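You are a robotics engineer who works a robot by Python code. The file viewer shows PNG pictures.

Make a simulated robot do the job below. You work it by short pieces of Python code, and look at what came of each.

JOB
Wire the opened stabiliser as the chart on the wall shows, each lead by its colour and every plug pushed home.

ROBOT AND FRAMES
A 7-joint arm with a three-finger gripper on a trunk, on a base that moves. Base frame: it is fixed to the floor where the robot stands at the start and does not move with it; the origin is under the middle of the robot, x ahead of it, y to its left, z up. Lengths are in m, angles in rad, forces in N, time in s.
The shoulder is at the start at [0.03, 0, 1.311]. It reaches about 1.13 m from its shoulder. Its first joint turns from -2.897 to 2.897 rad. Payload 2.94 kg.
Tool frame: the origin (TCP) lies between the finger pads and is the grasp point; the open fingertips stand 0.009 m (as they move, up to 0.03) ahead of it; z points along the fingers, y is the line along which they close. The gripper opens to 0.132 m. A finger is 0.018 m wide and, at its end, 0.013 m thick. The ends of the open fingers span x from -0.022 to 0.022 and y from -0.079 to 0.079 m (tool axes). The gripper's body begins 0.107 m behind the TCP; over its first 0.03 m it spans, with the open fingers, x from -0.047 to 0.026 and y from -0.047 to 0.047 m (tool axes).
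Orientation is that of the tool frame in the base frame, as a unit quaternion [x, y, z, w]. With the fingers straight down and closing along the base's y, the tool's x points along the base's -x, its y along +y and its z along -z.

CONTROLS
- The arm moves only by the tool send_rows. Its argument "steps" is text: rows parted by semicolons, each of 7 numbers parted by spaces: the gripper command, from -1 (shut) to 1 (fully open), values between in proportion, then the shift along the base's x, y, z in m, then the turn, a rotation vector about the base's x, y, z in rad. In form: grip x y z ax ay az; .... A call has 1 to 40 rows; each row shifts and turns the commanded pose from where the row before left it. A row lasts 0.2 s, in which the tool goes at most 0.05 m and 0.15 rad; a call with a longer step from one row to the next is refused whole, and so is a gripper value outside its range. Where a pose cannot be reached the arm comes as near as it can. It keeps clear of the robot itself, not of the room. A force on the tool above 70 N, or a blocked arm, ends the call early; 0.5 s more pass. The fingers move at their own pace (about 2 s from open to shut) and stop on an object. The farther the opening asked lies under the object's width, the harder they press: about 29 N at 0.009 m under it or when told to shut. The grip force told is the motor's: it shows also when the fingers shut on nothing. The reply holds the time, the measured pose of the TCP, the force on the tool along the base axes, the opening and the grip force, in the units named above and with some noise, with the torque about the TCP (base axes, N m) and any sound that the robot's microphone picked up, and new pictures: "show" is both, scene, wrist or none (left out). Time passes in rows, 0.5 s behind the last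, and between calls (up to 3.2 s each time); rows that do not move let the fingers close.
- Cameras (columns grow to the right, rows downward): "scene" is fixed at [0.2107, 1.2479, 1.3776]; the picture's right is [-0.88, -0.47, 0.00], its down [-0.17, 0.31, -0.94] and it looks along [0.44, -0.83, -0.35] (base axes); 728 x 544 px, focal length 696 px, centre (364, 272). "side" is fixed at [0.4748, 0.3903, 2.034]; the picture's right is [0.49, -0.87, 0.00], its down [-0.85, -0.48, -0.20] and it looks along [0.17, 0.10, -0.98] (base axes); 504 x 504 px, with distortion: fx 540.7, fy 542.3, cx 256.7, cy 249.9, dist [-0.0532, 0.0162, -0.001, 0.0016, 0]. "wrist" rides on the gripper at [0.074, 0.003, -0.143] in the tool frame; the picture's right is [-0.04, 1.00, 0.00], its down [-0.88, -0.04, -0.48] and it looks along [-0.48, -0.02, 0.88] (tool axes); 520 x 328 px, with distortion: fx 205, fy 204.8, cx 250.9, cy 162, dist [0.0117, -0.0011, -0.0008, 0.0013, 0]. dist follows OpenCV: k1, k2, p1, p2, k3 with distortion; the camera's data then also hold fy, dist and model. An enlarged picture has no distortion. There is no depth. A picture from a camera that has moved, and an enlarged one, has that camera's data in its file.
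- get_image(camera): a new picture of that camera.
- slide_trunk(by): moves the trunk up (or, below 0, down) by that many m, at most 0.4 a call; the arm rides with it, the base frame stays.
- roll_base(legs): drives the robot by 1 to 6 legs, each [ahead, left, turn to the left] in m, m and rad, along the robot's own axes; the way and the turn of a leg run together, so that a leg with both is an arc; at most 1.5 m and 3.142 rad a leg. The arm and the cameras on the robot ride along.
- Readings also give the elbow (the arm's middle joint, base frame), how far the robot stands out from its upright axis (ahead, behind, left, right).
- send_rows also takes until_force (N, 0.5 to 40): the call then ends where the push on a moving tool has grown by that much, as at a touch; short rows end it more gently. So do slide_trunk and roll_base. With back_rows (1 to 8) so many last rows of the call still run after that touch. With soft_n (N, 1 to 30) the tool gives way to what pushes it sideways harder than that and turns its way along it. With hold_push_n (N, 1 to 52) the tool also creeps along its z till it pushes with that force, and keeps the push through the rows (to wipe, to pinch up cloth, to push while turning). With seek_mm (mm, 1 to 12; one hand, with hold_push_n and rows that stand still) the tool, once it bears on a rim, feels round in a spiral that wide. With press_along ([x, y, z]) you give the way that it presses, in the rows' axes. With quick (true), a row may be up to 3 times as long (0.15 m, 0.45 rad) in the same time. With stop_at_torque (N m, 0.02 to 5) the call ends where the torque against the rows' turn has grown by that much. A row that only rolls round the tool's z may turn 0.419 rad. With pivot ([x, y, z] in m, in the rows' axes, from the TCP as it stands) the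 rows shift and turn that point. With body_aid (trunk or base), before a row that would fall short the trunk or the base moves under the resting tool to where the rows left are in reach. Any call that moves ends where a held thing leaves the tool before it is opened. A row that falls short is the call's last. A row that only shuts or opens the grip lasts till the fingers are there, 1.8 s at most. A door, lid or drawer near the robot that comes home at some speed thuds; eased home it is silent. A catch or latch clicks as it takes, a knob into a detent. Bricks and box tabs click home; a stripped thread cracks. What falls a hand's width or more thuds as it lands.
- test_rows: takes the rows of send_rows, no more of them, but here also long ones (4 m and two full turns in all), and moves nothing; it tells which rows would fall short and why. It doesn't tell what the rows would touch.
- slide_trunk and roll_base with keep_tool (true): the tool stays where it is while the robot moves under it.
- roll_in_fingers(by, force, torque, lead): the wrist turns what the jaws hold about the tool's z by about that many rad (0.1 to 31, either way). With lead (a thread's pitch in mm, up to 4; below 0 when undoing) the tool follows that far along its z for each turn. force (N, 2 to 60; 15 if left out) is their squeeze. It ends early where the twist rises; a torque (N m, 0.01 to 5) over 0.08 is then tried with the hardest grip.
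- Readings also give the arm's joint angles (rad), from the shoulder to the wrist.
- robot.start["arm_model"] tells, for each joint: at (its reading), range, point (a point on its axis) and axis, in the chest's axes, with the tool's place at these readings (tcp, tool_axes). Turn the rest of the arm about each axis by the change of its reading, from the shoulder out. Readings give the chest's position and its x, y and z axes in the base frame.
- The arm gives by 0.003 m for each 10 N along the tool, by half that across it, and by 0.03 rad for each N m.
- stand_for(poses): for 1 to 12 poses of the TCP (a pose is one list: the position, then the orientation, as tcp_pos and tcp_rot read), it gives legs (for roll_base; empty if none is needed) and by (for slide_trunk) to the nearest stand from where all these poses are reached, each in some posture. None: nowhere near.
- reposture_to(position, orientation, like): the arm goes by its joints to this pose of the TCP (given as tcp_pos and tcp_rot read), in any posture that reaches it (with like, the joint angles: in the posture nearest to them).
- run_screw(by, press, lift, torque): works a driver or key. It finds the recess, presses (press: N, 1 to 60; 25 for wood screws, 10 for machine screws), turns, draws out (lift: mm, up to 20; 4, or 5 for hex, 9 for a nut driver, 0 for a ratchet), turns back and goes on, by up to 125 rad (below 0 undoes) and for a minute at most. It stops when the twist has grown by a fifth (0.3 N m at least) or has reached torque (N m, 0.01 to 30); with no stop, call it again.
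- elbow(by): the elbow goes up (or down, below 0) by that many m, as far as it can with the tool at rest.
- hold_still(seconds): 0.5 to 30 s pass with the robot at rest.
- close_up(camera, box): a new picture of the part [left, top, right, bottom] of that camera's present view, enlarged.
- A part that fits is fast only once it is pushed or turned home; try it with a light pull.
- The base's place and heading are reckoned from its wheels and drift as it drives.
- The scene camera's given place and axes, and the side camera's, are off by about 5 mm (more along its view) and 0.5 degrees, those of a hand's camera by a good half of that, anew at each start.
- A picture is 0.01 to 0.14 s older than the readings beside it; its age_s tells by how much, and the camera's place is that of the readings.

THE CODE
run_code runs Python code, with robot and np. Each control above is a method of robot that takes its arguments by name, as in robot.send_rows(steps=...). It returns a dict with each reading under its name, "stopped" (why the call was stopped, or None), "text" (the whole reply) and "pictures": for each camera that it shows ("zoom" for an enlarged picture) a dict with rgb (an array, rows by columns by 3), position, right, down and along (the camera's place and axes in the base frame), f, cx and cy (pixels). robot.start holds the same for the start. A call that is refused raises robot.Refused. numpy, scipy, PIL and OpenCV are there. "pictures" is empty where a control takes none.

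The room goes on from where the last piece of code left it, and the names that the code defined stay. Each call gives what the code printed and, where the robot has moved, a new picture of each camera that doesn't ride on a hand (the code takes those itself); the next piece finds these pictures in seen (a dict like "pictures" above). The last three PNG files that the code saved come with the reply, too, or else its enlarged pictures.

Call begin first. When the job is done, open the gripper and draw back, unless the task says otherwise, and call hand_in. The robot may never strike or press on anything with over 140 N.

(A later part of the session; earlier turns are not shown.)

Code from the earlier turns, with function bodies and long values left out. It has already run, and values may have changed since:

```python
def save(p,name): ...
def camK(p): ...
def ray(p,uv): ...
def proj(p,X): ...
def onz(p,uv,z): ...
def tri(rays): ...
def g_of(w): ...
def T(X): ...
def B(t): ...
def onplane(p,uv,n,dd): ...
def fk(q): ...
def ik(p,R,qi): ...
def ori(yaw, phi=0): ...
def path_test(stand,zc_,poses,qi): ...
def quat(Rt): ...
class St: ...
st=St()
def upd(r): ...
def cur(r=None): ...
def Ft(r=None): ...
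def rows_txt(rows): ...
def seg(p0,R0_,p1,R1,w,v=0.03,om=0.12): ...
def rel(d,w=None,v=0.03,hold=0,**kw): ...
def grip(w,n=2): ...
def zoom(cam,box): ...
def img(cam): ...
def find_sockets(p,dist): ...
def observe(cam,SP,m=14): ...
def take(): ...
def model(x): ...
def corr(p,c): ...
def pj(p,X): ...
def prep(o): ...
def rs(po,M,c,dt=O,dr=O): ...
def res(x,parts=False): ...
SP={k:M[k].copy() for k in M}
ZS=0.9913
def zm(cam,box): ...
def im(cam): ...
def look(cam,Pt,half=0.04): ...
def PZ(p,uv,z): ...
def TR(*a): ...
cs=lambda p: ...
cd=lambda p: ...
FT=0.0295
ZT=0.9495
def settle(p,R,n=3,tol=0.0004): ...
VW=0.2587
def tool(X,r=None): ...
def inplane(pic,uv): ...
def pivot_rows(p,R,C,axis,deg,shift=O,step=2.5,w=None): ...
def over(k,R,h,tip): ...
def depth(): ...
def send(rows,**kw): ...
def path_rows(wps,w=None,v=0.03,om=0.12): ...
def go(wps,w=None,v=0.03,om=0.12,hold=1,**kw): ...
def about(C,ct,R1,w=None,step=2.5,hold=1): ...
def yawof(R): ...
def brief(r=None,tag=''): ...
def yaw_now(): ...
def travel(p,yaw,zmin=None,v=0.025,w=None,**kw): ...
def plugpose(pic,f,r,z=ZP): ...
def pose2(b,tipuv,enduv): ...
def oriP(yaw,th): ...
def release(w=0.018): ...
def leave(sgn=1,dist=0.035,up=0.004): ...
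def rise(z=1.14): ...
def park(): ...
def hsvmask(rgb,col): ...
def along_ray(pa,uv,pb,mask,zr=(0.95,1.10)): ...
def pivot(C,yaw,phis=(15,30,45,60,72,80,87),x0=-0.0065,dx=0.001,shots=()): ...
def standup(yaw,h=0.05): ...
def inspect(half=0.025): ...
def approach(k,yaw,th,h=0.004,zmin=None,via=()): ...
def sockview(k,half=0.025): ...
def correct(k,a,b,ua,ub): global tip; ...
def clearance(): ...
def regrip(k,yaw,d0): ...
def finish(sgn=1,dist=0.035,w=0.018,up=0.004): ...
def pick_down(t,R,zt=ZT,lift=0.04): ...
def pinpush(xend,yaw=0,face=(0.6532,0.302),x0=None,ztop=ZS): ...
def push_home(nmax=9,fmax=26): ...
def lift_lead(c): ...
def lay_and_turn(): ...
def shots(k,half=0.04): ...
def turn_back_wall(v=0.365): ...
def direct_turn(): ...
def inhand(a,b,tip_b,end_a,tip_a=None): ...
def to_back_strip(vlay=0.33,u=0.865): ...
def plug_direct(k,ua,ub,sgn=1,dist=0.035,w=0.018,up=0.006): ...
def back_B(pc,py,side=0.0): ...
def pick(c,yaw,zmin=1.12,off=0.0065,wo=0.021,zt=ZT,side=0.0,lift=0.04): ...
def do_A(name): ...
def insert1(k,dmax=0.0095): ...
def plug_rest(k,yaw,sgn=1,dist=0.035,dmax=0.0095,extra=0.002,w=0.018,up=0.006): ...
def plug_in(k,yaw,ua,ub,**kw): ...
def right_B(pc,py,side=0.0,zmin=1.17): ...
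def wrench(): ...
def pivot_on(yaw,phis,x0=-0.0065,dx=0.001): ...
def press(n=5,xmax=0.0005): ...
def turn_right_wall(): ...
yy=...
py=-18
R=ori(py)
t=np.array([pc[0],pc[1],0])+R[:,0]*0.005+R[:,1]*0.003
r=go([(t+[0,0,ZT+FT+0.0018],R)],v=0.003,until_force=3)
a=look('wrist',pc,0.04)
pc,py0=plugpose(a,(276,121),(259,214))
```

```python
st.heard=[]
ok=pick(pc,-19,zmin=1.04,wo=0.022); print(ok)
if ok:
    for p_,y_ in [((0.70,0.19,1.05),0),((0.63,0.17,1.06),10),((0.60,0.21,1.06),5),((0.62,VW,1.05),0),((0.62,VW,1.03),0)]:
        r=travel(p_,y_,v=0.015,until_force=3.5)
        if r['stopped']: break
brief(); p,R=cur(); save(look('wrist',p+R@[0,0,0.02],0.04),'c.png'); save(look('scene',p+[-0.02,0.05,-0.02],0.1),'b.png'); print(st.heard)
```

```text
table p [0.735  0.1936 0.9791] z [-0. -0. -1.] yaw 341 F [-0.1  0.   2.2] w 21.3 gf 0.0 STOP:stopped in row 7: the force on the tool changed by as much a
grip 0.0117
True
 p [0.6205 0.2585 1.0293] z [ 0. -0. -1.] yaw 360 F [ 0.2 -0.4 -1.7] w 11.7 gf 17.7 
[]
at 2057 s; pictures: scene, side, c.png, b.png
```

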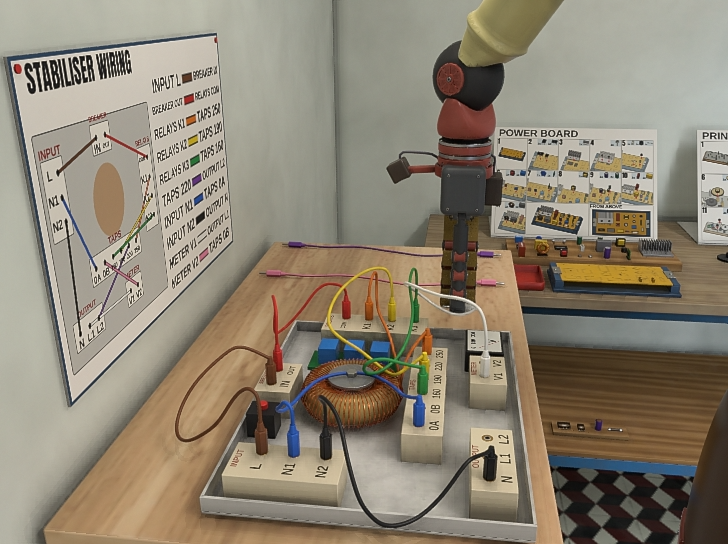

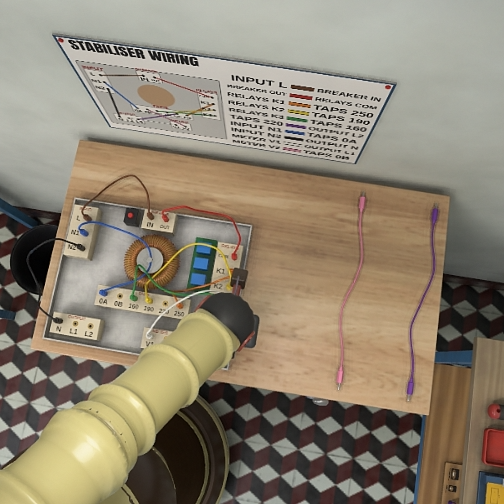

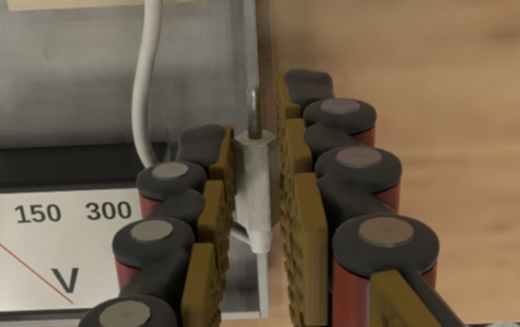

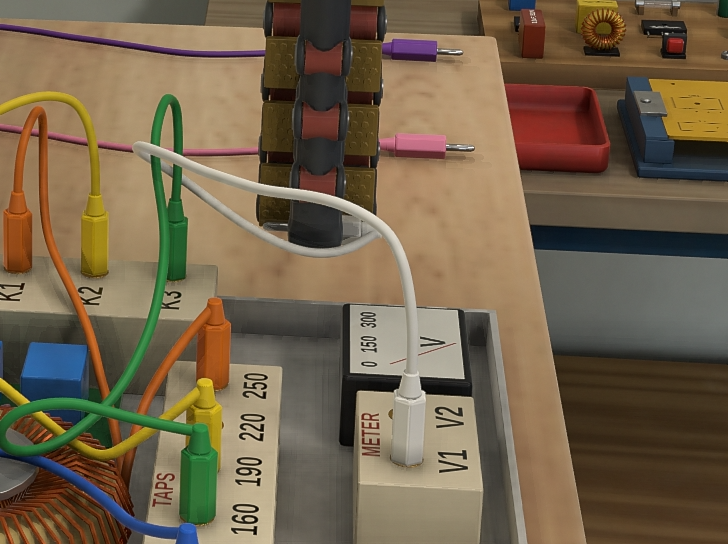

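```python
save(look('scene',np.array([0.675,0.32,1.05]),0.03),'b.png'); save(look('side',np.array([0.65,0.33,1.04]),0.07),'a.png'); save(im('wrist'),'c.png')
```

```text
at 2057 s; pictures: b.png, a.png, c.png
```

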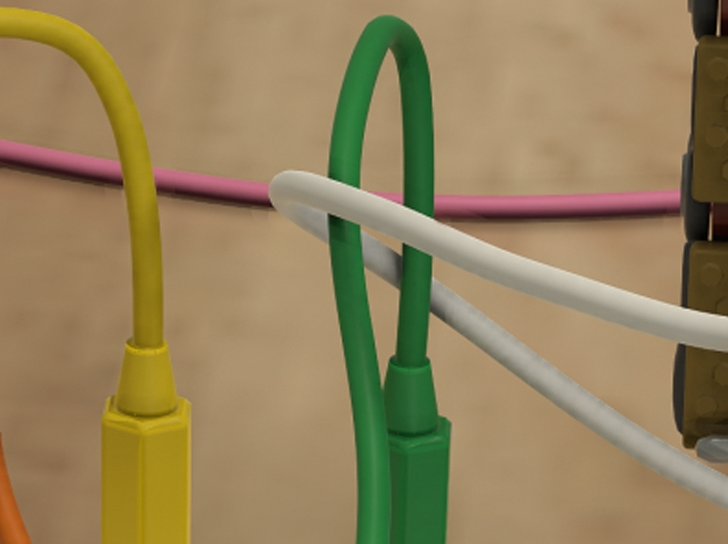

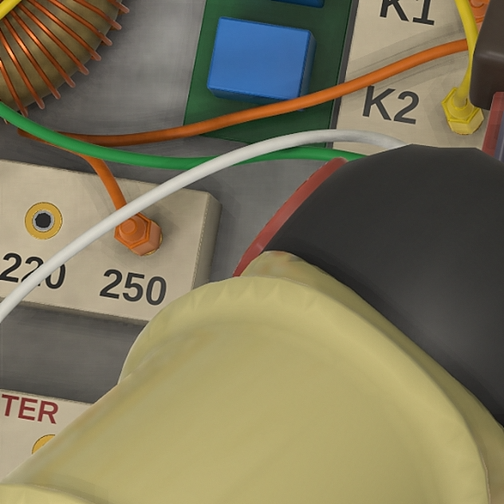

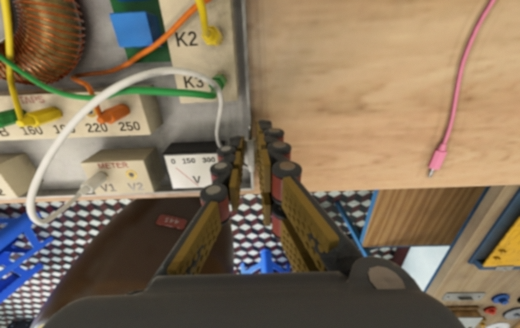

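```python
st.heard=[]
for p_,y_ in [((0.655,0.245,1.08),0),((0.68,0.26,1.16),0),((0.68,0.30,1.26),0)]:
    r=travel(p_,y_,v=0.012,until_force=3)
    if r['stopped']: break
brief(); save(look('scene',np.array([0.64,0.33,1.12]),0.15),'b.png'); print(st.heard)
```

```text
p [0.6802 0.2999 1.2581] z [-0.01 -0.   -1.  ] yaw 360 F [-0.4  0.5  0.3] w 11.7 gf 17.6 
[]
at 2069 s; pictures: scene, side, b.png
```

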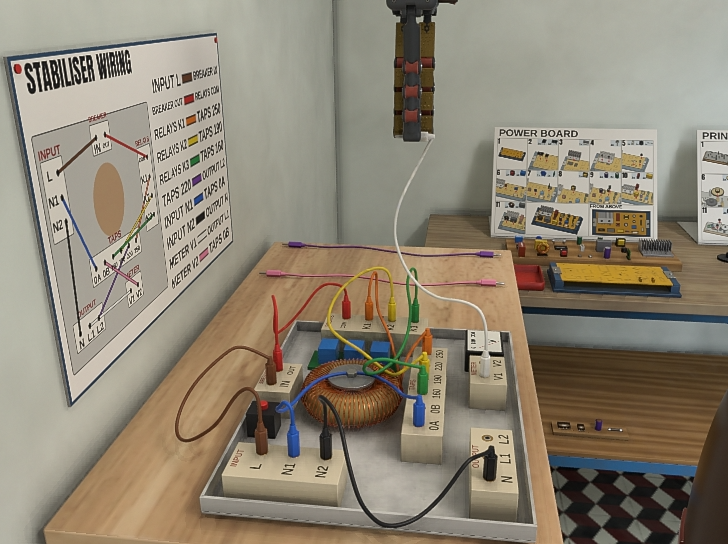

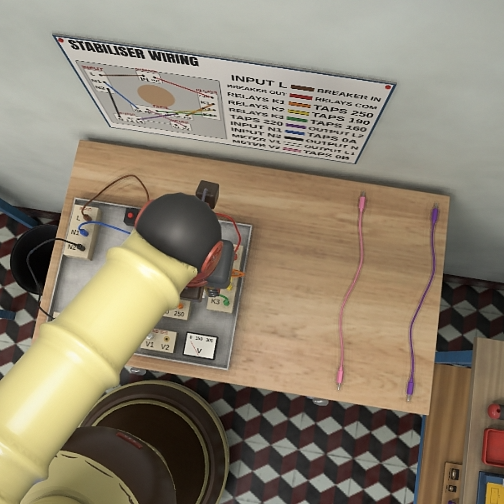

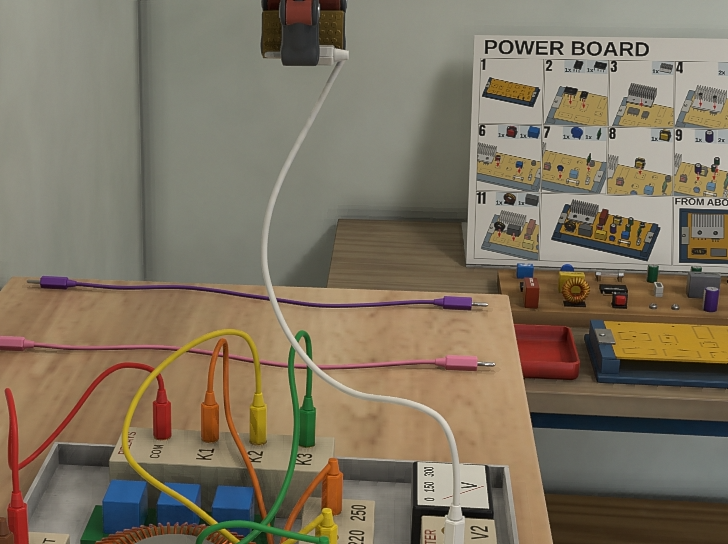

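```python
st.heard=[]
for p_,y_ in [((0.58,0.30,1.285),0),((0.48,0.29,1.24),10),((0.44,0.27,1.14),10),((0.47,0.245,1.07),10),((0.55,0.245,1.05),5),((0.62,VW,1.04),0)]:
    r=travel(p_,y_,v=0.015,until_force=3)
    if r['stopped']: break
brief(); p,R=cur(); save(im('wrist'),'c.png'); save(look('scene',p+[-0.03,0.05,-0.02],0.12),'b.png'); print(st.heard)
```

```text
p [0.6215 0.2607 1.0393] z [-0.    0.01 -1.  ] yaw 0 F [0.  0.3 0.2] w 11.7 gf 17.7 
[]
at 2095 s; pictures: scene, side, c.png, b.png
```

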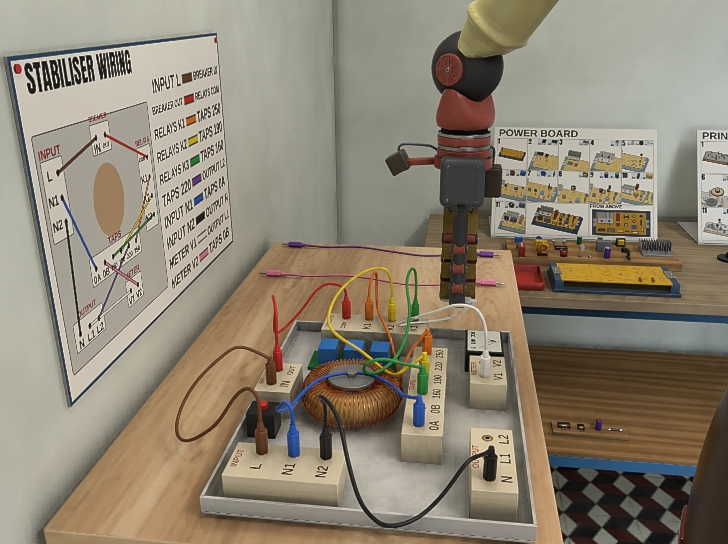

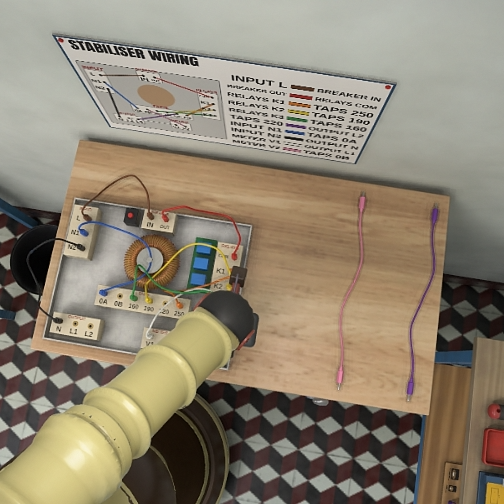

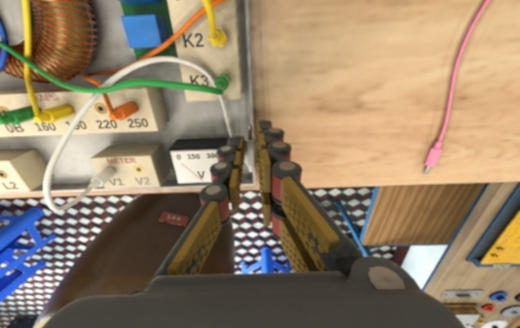

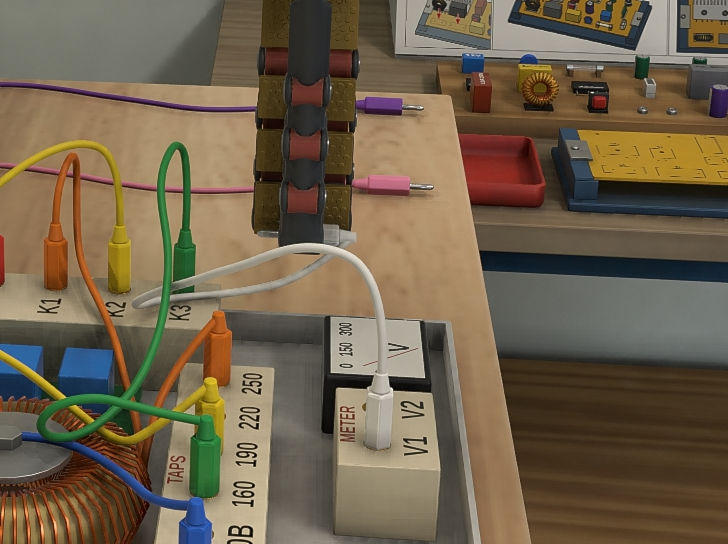

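```python
st.heard=[]
wps=[((0.55,0.24,1.05),ori(0)),((0.47,0.22,1.07),ori(0)),((0.42,0.19,1.07),ori(0))]
print(robot.test_rows(steps=rows_txt(path_rows(wps)[0]))['text'])
r=go(wps[:2],v=0.015,until_force=2.5); brief()
if not r['stopped']:
    r=go(wps[2:],v=0.004,until_force=2); brief()
p,R=cur(); print('chord',np.linalg.norm(p+R@[-0.026,0,0.025]-SP['V1']-[0,0,0.032]))
save(look('side',np.array([0.54,0.32,1.02]),0.2),'a.png'); save(look('scene',np.array([0.52,0.32,1.04]),0.15),'b.png'); print(st.heard)
```

```text
every row is in reach
 p [0.4703 0.2188 1.0691] z [ 0. -0. -1.] yaw 0 F [ 0.2 -0.5  0.3] w 11.7 gf 17.4 
 p [0.4208 0.1895 1.0682] z [ 0. -0. -1.] yaw 0 F [0.2 0.5 0.2] w 11.7 gf 17.5 
chord 0.29554951499268534
[]
at 2106 s; pictures: scene, side, a.png, b.png
```

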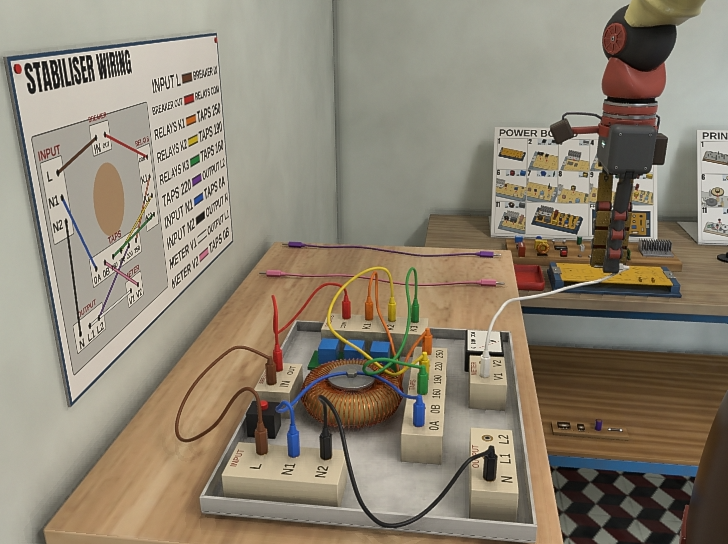

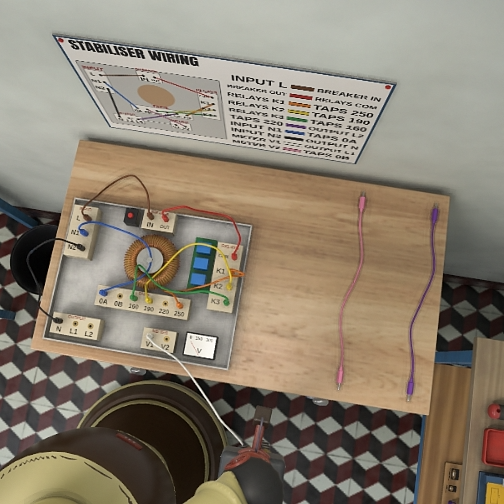

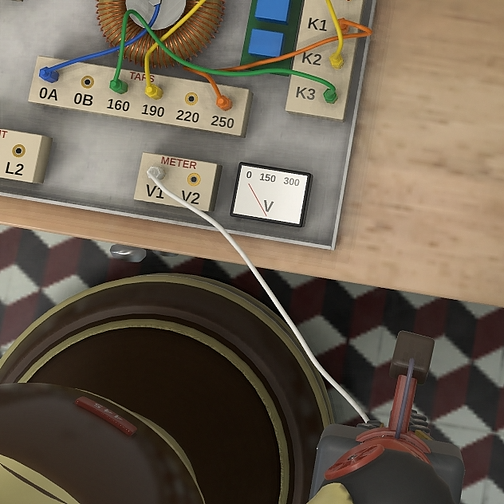

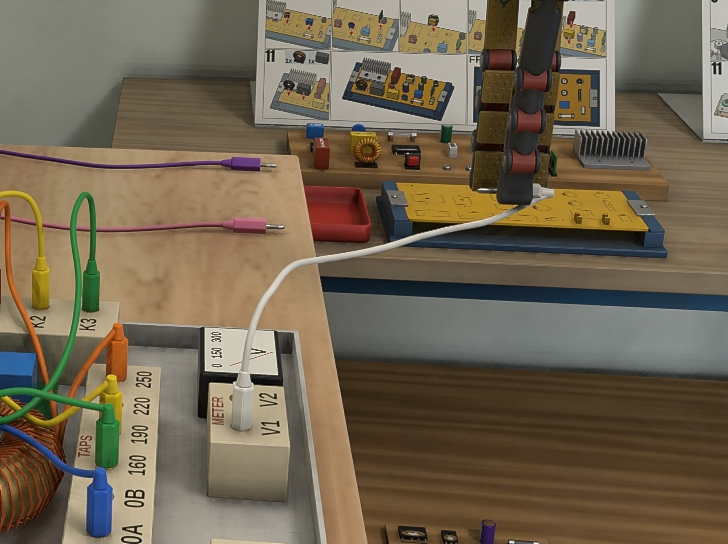

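```python
st.heard=[]
r=go([((0.48,0.17,1.06),ori(0)),((0.55,0.165,1.05),ori(0)),((0.63,0.17,1.05),ori(0)),((0.65,0.21,1.06),ori(0)),((0.625,VW,1.045),ori(0))],v=0.015,until_force=2.5); brief()
p,R=cur(); save(im('wrist'),'c.png'); save(look('scene',p+[-0.03,0.05,-0.02],0.12),'b.png'); print(st.heard)
```

```text
p [0.6251 0.2577 1.0433] z [ 0.  0. -1.] yaw 360 F [ 0.   0.  -0.3] w 11.7 gf 17.8 
[]
at 2120 s; pictures: scene, side, c.png, b.png
```

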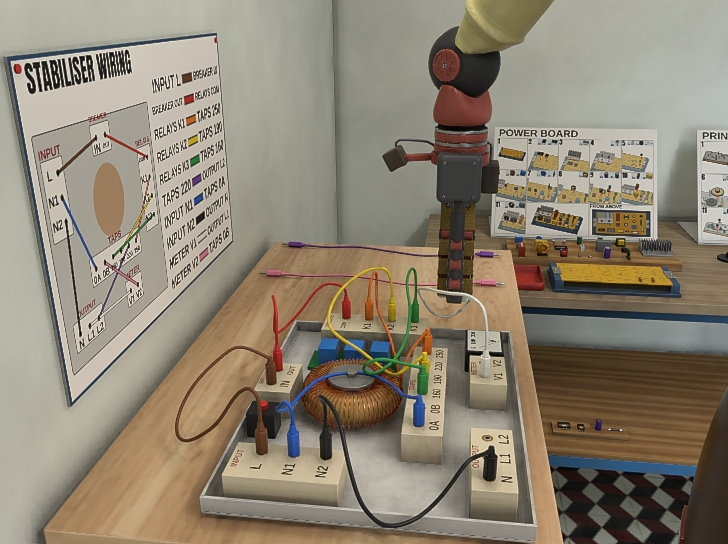

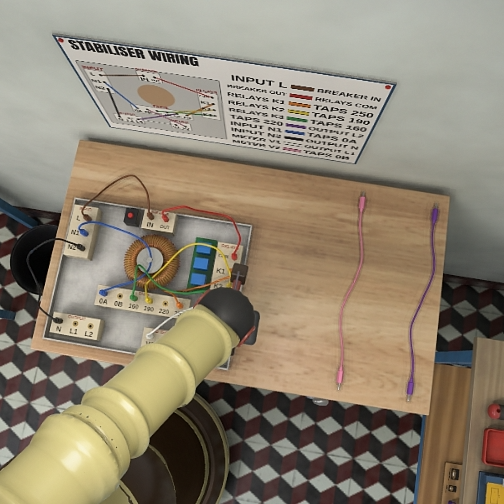

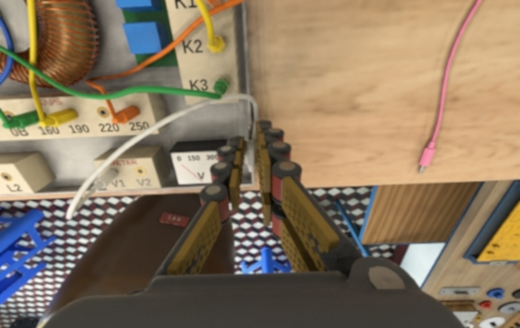

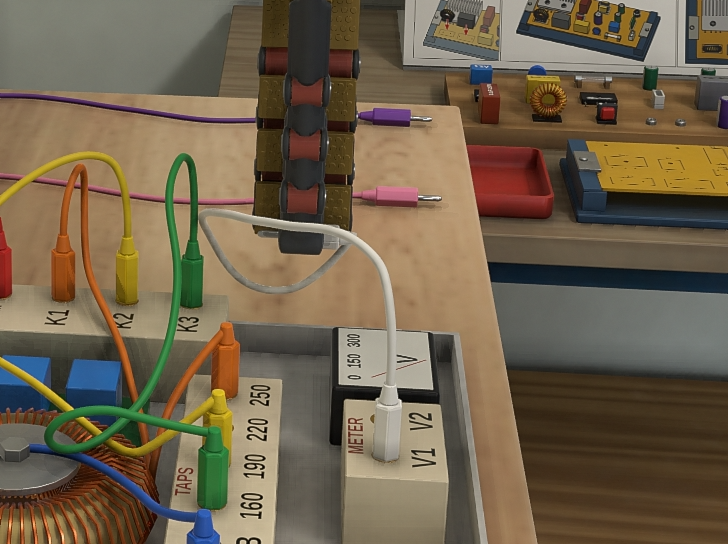

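```python
st.heard=[]
wps=[((0.56,0.21,1.06),ori(0)),((0.47,0.19,1.07),ori(0)),((0.41,0.21,1.08),ori(0)),((0.365,0.27,1.08),ori(0)),((0.345,0.31,1.08),ori(0))]
t_=robot.test_rows(steps=rows_txt(path_rows(wps)[0]))['text']; print(t_)
if 'every row' in t_:
    r=go(wps,v=0.012,until_force=2.5); brief()
    p,R=cur(); print('chord',np.linalg.norm(p+R@[-0.026,0,0.025]-SP['V1']-[0,0,0.032]))
    save(look('side',np.array([0.50,0.34,1.02]),0.2),'a.png')
    r=go([((0.42,0.29,1.06),ori(0)),((0.52,0.255,1.05),ori(0)),((0.62,VW,1.045),ori(0))],v=0.015,until_force=2.5); brief()
p,R=cur(); save(im('wrist'),'c.png'); save(look('scene',p+[-0.03,0.05,-0.02],0.12),'b.png'); print(st.heard)
```

```text
every row is in reach
 p [0.3452 0.3121 1.0806] z [-0. -0. -1.] yaw 360 F [-0.  -0.1 -0.4] w 11.7 gf 17.5 
chord 0.2878314368719132
 p [0.6207 0.2602 1.0449] z [ 0.  0. -1.] yaw 360 F [-0.1  0.5 -0.3] w 11.7 gf 17.0 
[]
at 2147 s; pictures: scene, side, a.png, c.png, b.png
```

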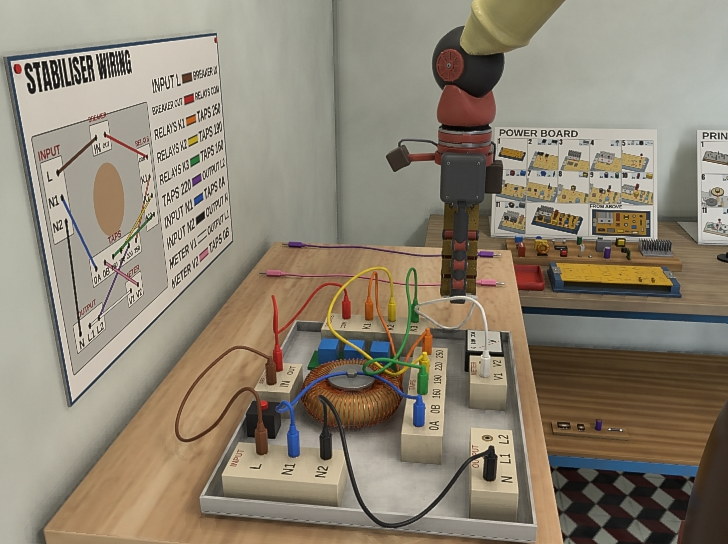

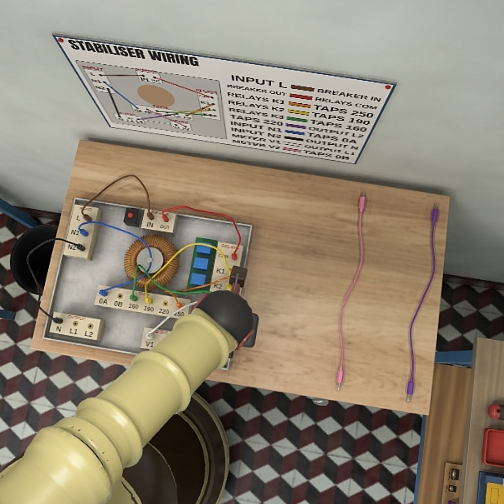

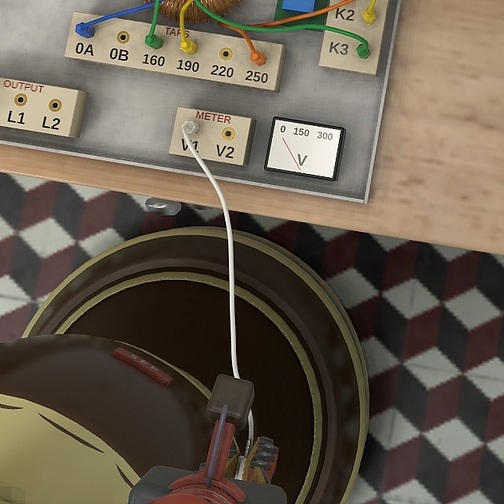

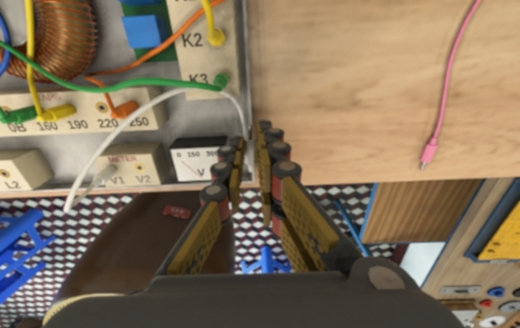

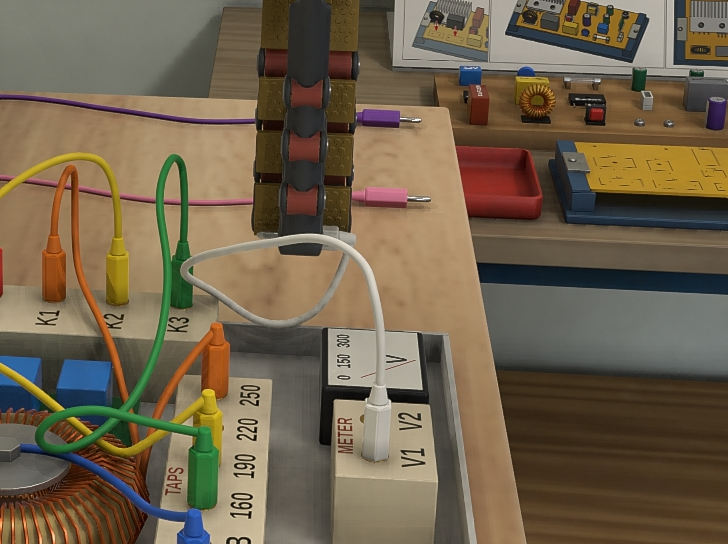

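```python
st.heard=[]
r=go([((0.6215,VW+0.012,1.045),ori(0)),((0.6215,VW+0.010,1.024),ori(0)),((0.6215,VW,1.016),ori(0))],v=0.004,until_force=2.5); brief()
p,R=cur(); save(look('wrist',p+R@[0,0,0.03],0.05),'c.png'); save(look('scene',p+[0,0,-0.03],0.06),'b.png'); print(st.heard)
```

```text
p [0.6205 0.2588 1.0172] z [-0.  0. -1.] yaw 0 F [-0.5 -0.6  0.2] w 11.7 gf 17.7 
[]
at 2150 s; pictures: scene, side, c.png, b.png
```

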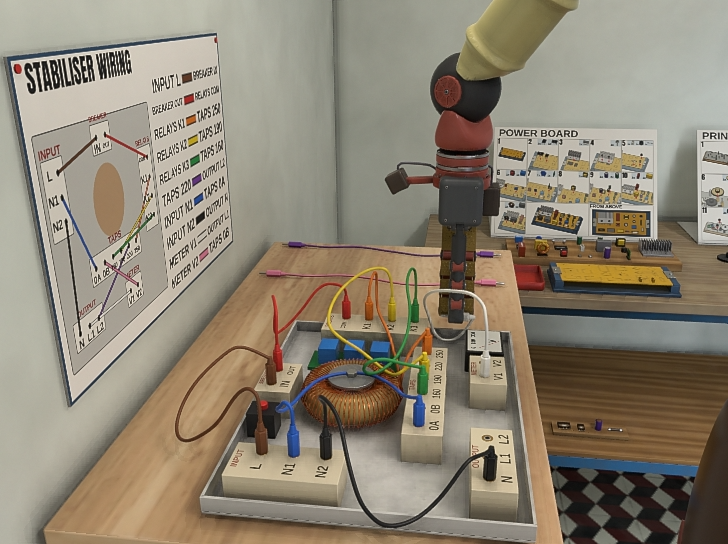

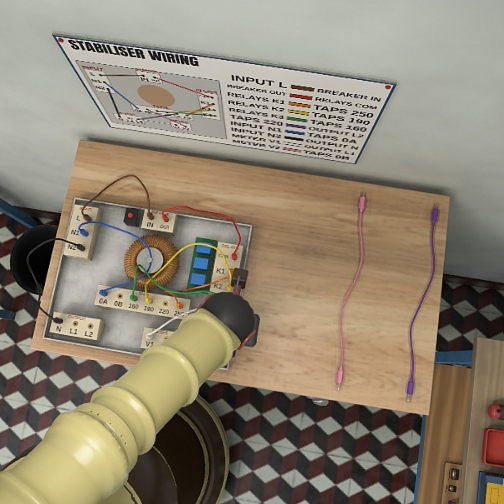

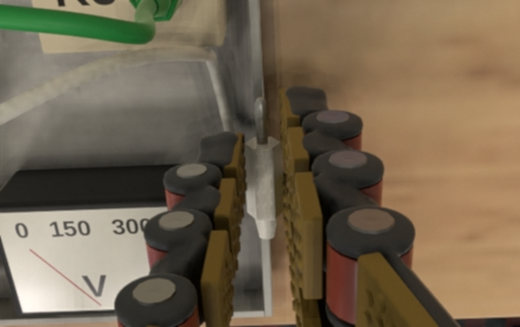

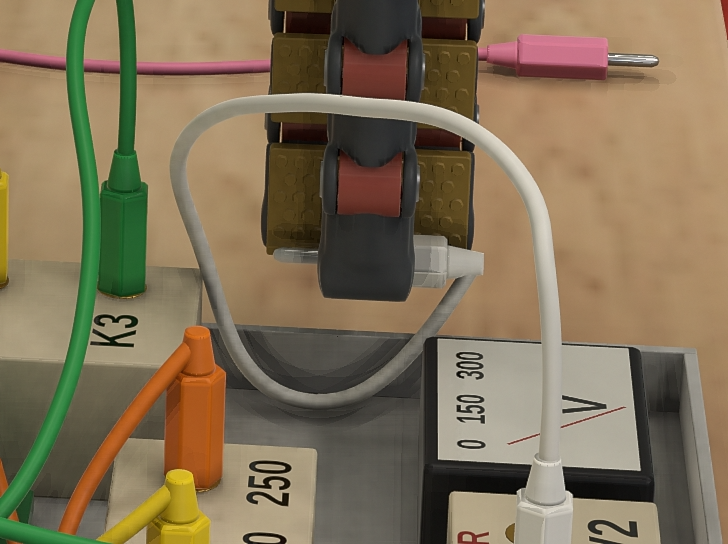

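```python
st.heard=[]
ok=turn_right_wall(); print(ok)
a,b=inspect(); save(look('scene',cur()[0]+[0,0.05,-0.02],0.12),'a.png'); print(st.heard)
```

```text
wall [-7.2 -1.4 24.1] p [0.6222 0.2573 1.0029] z [-0.  0. -1.] yaw 0 F [ 0.1 -0.4  0. ] w 11.7 gf 17.3 STOP:stopped in row 10: the force on the tool changed by as much 
  pivot 20:F4 w11.7 | 40:F3 w11.7 | 60:F2 w11.7 | 74:F2 w11.7 | 84:F1 w10.4
  press x-3.7 F1 | x-2.8 F1 | x-0.2 F1 | x1.1 F1 w 0.01
up p [0.6144 0.2603 1.0506] z [ 0.   -0.01 -1.  ] yaw 360 F [ 0.2 -0.1  0.1] w 10.0 gf 28.9 
True
[]
at 2173 s; pictures: scene, side, b.png, c.png, a.png
```

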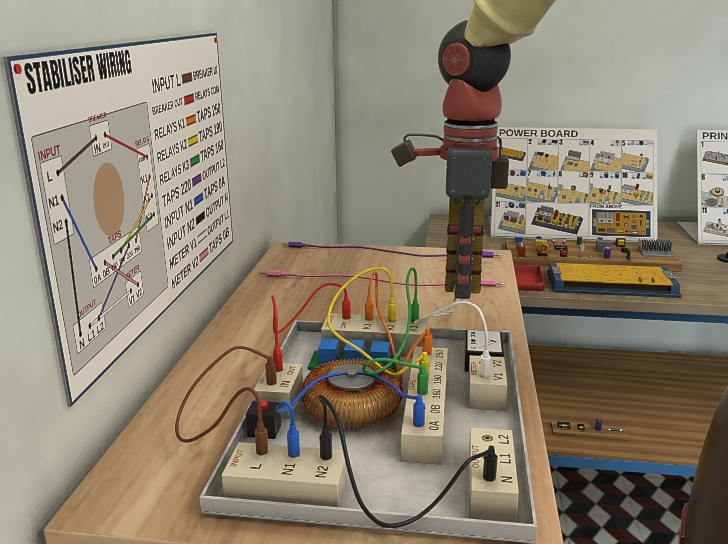

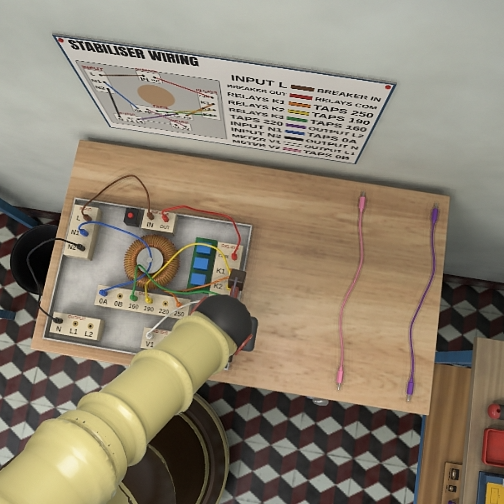

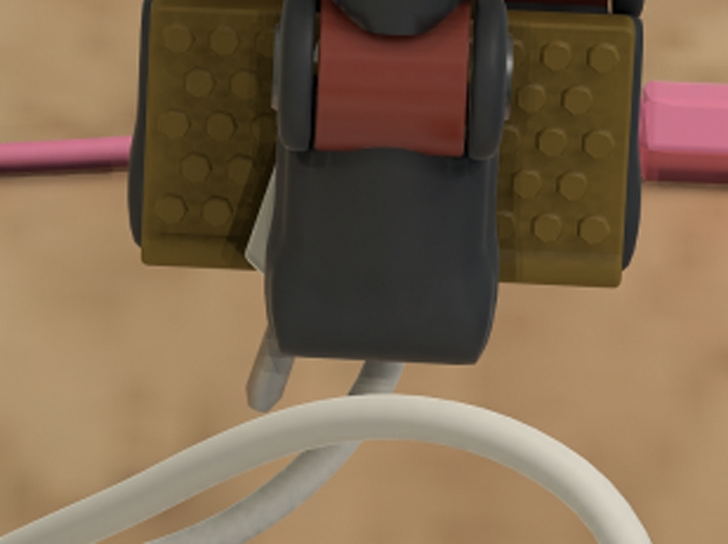

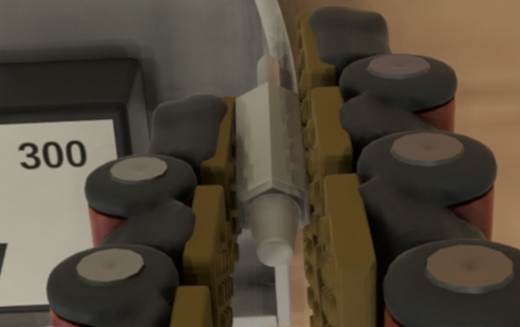

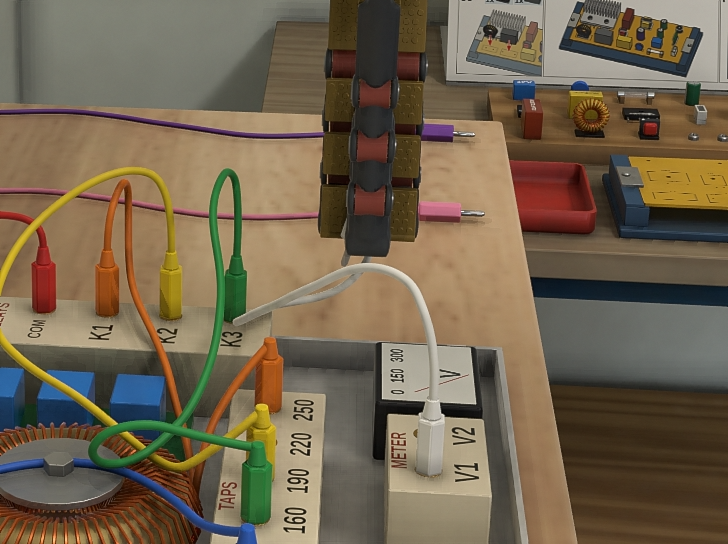

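```python
tip,th=inhand(a,b,(260,410),(275,253),(266,58))
st.heard=[]
for p_,y_ in [((0.58,0.25,1.10),0),((0.55,0.28,1.22),20),((0.54,0.42,1.28),70),((0.54,0.56,1.24),100),((0.55,0.65,1.16),100)]:
    r=travel(p_,y_,v=0.015,until_force=2.5)
    if r['stopped']: break
brief(); p,R=cur(); print('chord',np.linalg.norm(p-SP['V1']-[0,0,0.032]))
save(look('scene',np.array([0.57,0.52,1.08]),0.14),'b.png'); save(look('side',np.array([0.58,0.5,1.02]),0.17),'a.png'); print(st.heard)
```

```text
tip [ 9.3  1.4 40.1] end [-2.4  2.2 -4.4] theta 14.7 psi -1.1
 p [0.5495 0.6509 1.1604] z [ 0.  0. -1.] yaw 100 F [ 0.1 -0.  -1.2] w 10.0 gf 29.1 
chord 0.2767111715044606
[]
at 2202 s; pictures: scene, side, b.png, a.png
```

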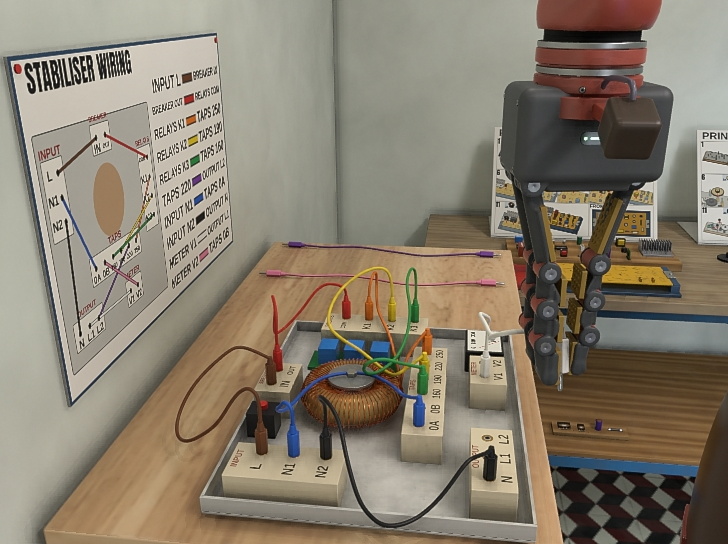

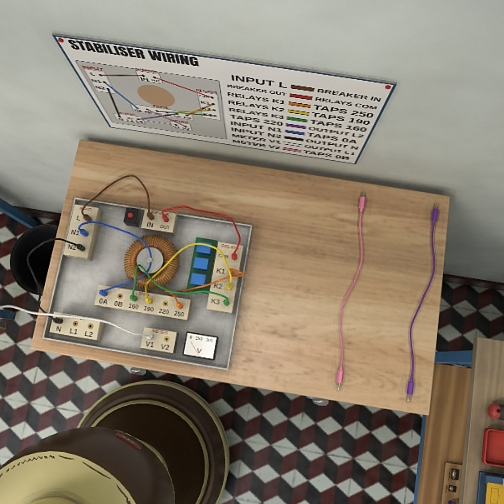

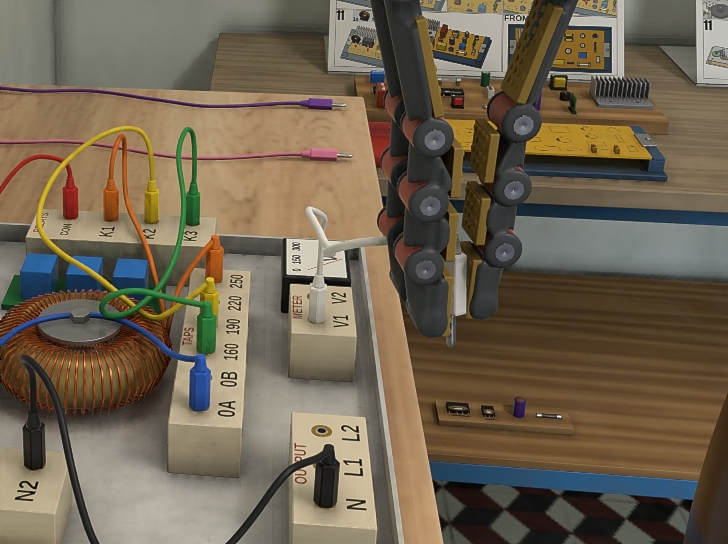

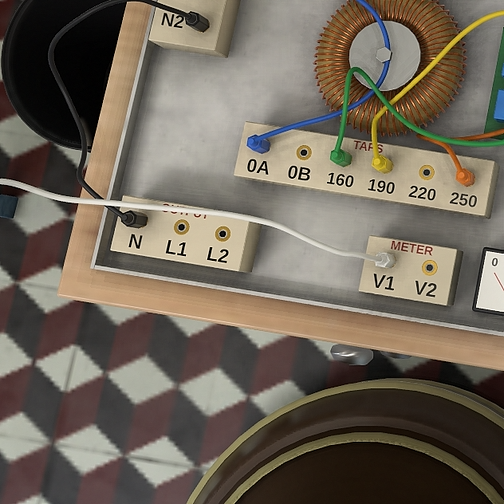

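```python
pic=look('side',np.array([0.58,0.5,1.02]),0.17)
for q in [(108,257),(241,273),(251,213),(222,234),(181,228)]: print(q,PZ(pic,q,ZS))
st.heard=[]
for p_,y_ in [((0.46,0.62,1.12),60),((0.42,0.57,1.05),20),((0.45,0.55,1.01),0),((0.49,0.55,1.03),0),((0.535,0.548,1.06),0)]:
    r=travel(p_,y_,v=0.012,until_force=2.5)
    if r['stopped']: break
brief()
save(look('scene',np.array([0.54,0.5,1.02]),0.12),'b.png'); save(im('wrist'),'c.png'); print(st.heard)
```

```text
(108, 257) [0.5581 0.6103 0.9913]
(241, 273) [0.562  0.5146 0.9913]
(251, 213) [0.6045 0.5166 0.9913]
(222, 234) [0.5867 0.5339 0.9913]
(181, 228) [0.5862 0.5636 0.9913]
   >> ['out of reach, approached as far as the arm can: row 8 (row 8: joint 4, 7 at its end (1 is at the shoulder); short by 0.005 m and 0.052 rad)']
   >> ['out of reach, approached as far as the arm can: row 2 (row 2: joint 4, 7 at its end (1 is at the shoulder); short by 0.01 m and 0.087 rad)']
   >> ['out of reach, approached as far as the arm can: row 4 (row 4: joint 4, 7 at its end (1 is at the shoulder); short by 0.01 m and 0.035 rad)']
   >> ['out of reach, approached as far as the arm can: row 4 (row 4: joint 4, 7 at its end (1 is at the shoulder); short by 0.014 m and 0.017 rad)']
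 p [0.4948 0.5518 1.0516] z [-0.01  0.03 -1.  ] yaw 12 F [ 0.3  0.3 -0.6] w 10.0 gf 29.0 
['out of reach, approached as far as the arm can: row 8 (row 8: joint 4, 7 at its end (1 is at the shoulder); short by 0.005 m and 0.052 rad)', 'out of reach, approached as far as the arm can: row 2 (row 2: joint 4, 7 at its end (1 is at the shoulder); short by 0.01 m and 0.087 rad)', 'out of reach, approached as far as the arm can: row 4 (row 4: joint 4, 7 at its end (1 is at the shoulder); short by 0.01 m and 0.035 rad)', 'out of reach, approached as far as the arm can: row 4 (row 4: joint 4, 7 at its end (1 is at the shoulder); short by 0.014 m and 0.017 rad)']
at 2216 s; pictures: scene, side, b.png, c.png
```

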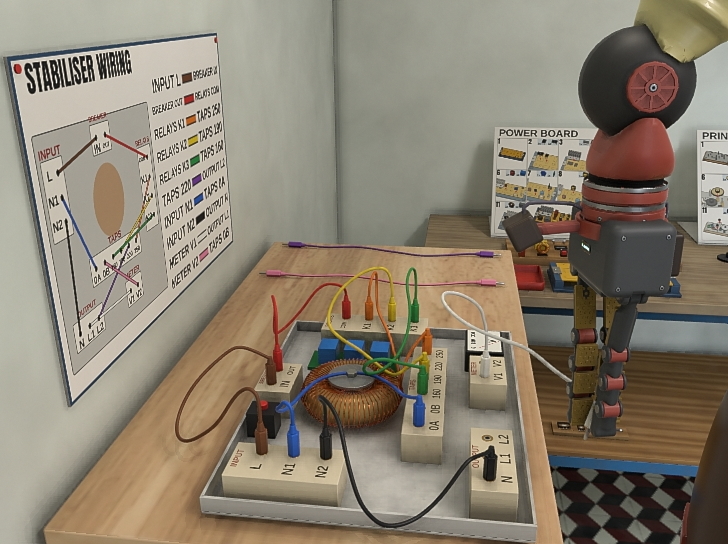

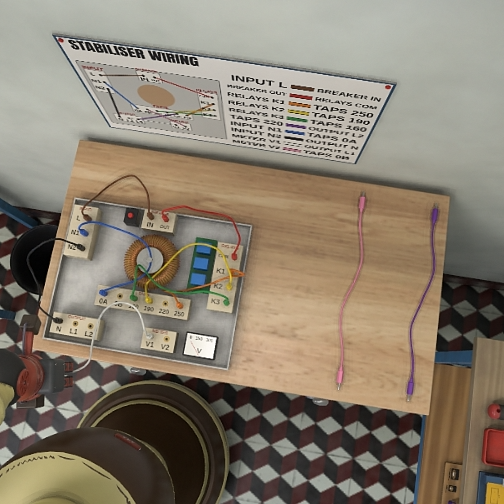

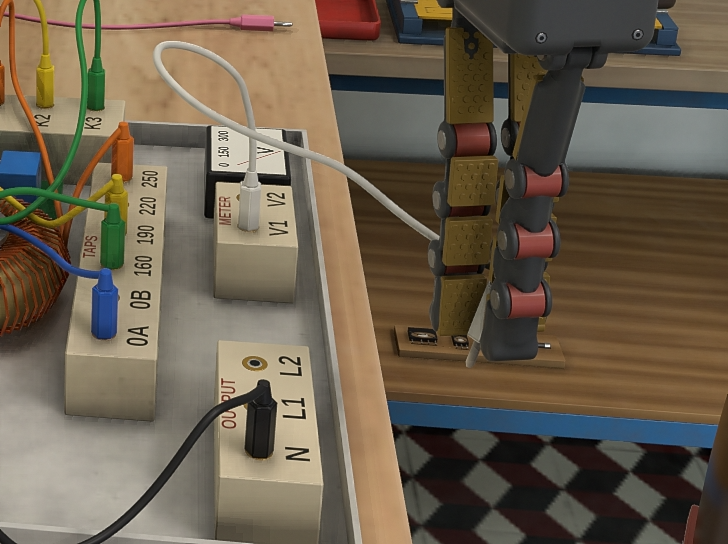

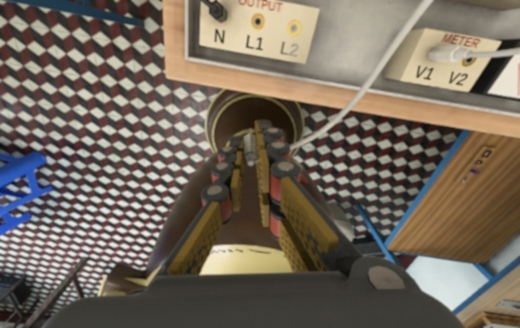

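```python
st.heard=[]
r=go([((0.51,0.55,1.09),ori(25))],v=0.01); r=go([((0.52,0.55,1.10),ori(40))],v=0.01); brief()
r=travel((0.575,0.555,1.11),120,v=0.012,until_force=3); brief()
r=go([((0.587,0.555,1.075),ori(120))],v=0.008,until_force=3); brief()
a,b=inspect(); save(look('scene',np.array([0.61,0.5,1.05]),0.1),'a.png'); print(st.heard)
```

```text
p [0.517  0.5503 1.101 ] z [-0.    0.01 -1.  ] yaw 44 F [-0.  -0.4  0.3] w 10.0 gf 29.1 
 p [0.5731 0.555  1.1092] z [-0.   -0.01 -1.  ] yaw 123 F [ 0.7 -0.1  0.8] w 10.0 gf 29.1 
 p [0.5861 0.5554 1.076 ] z [-0.01  0.   -1.  ] yaw 122 F [-1.7  0.7 -0.5] w 10.0 gf 29.0 
[]
at 2224 s; pictures: scene, side, b.png, c.png, a.png
```

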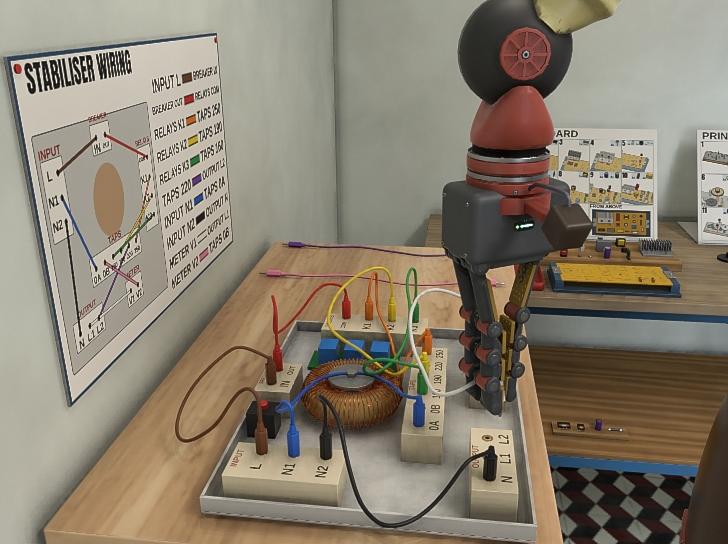

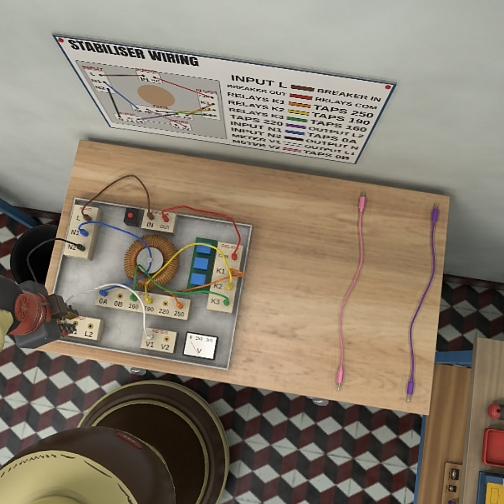

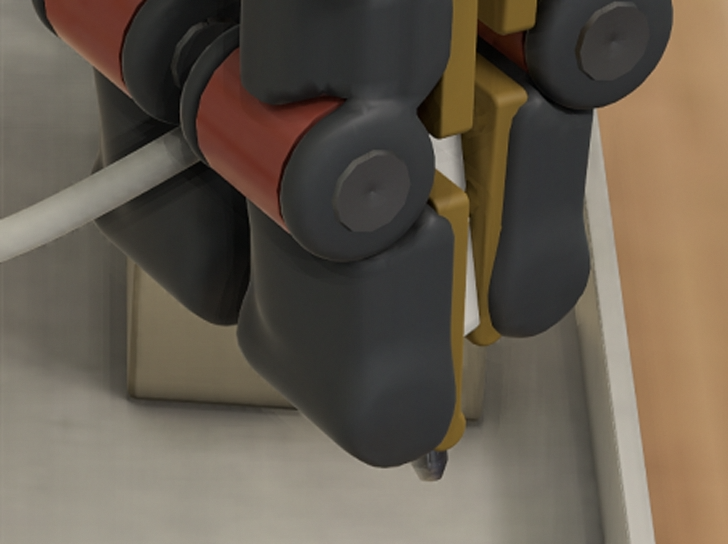

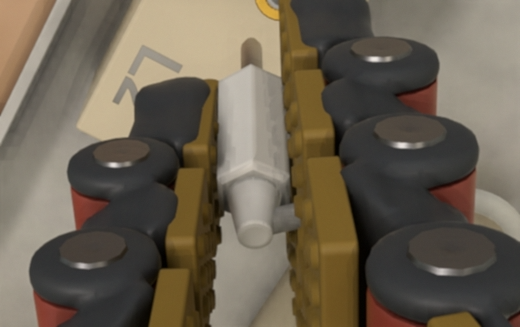

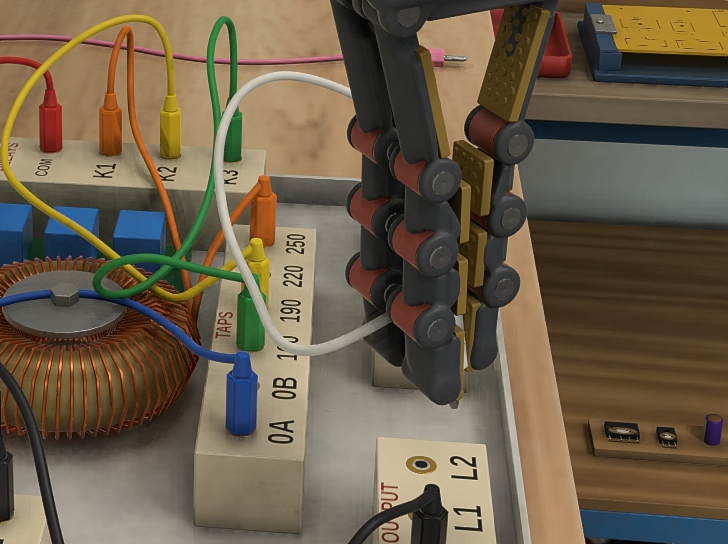

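```python
tip,th=inhand(a,b,(430,479),(253,233),(251,41))
st.heard=[]
th=min(th,14)-1
ok=approach('L1',90,th,h=0.005)
a,b=sockview('L1'); save(look('scene',np.array([0.61,0.52,1.03]),0.08),'a.png'); print(st.heard)
```

```text
tip [12.1 -0.6 40.5] end [ 1.1 -1.  -4.2] theta 13.8 psi 0.6
over p [0.5867 0.5618 1.0385] z [-0.   -0.22 -0.98] yaw 91 F [-0.3  0.1  0. ] w 10.0 gf 29.7 
tip err [-1.3  1.3  5. ]
[]
at 2227 s; pictures: scene, side, b.png, c.png, a.png
```

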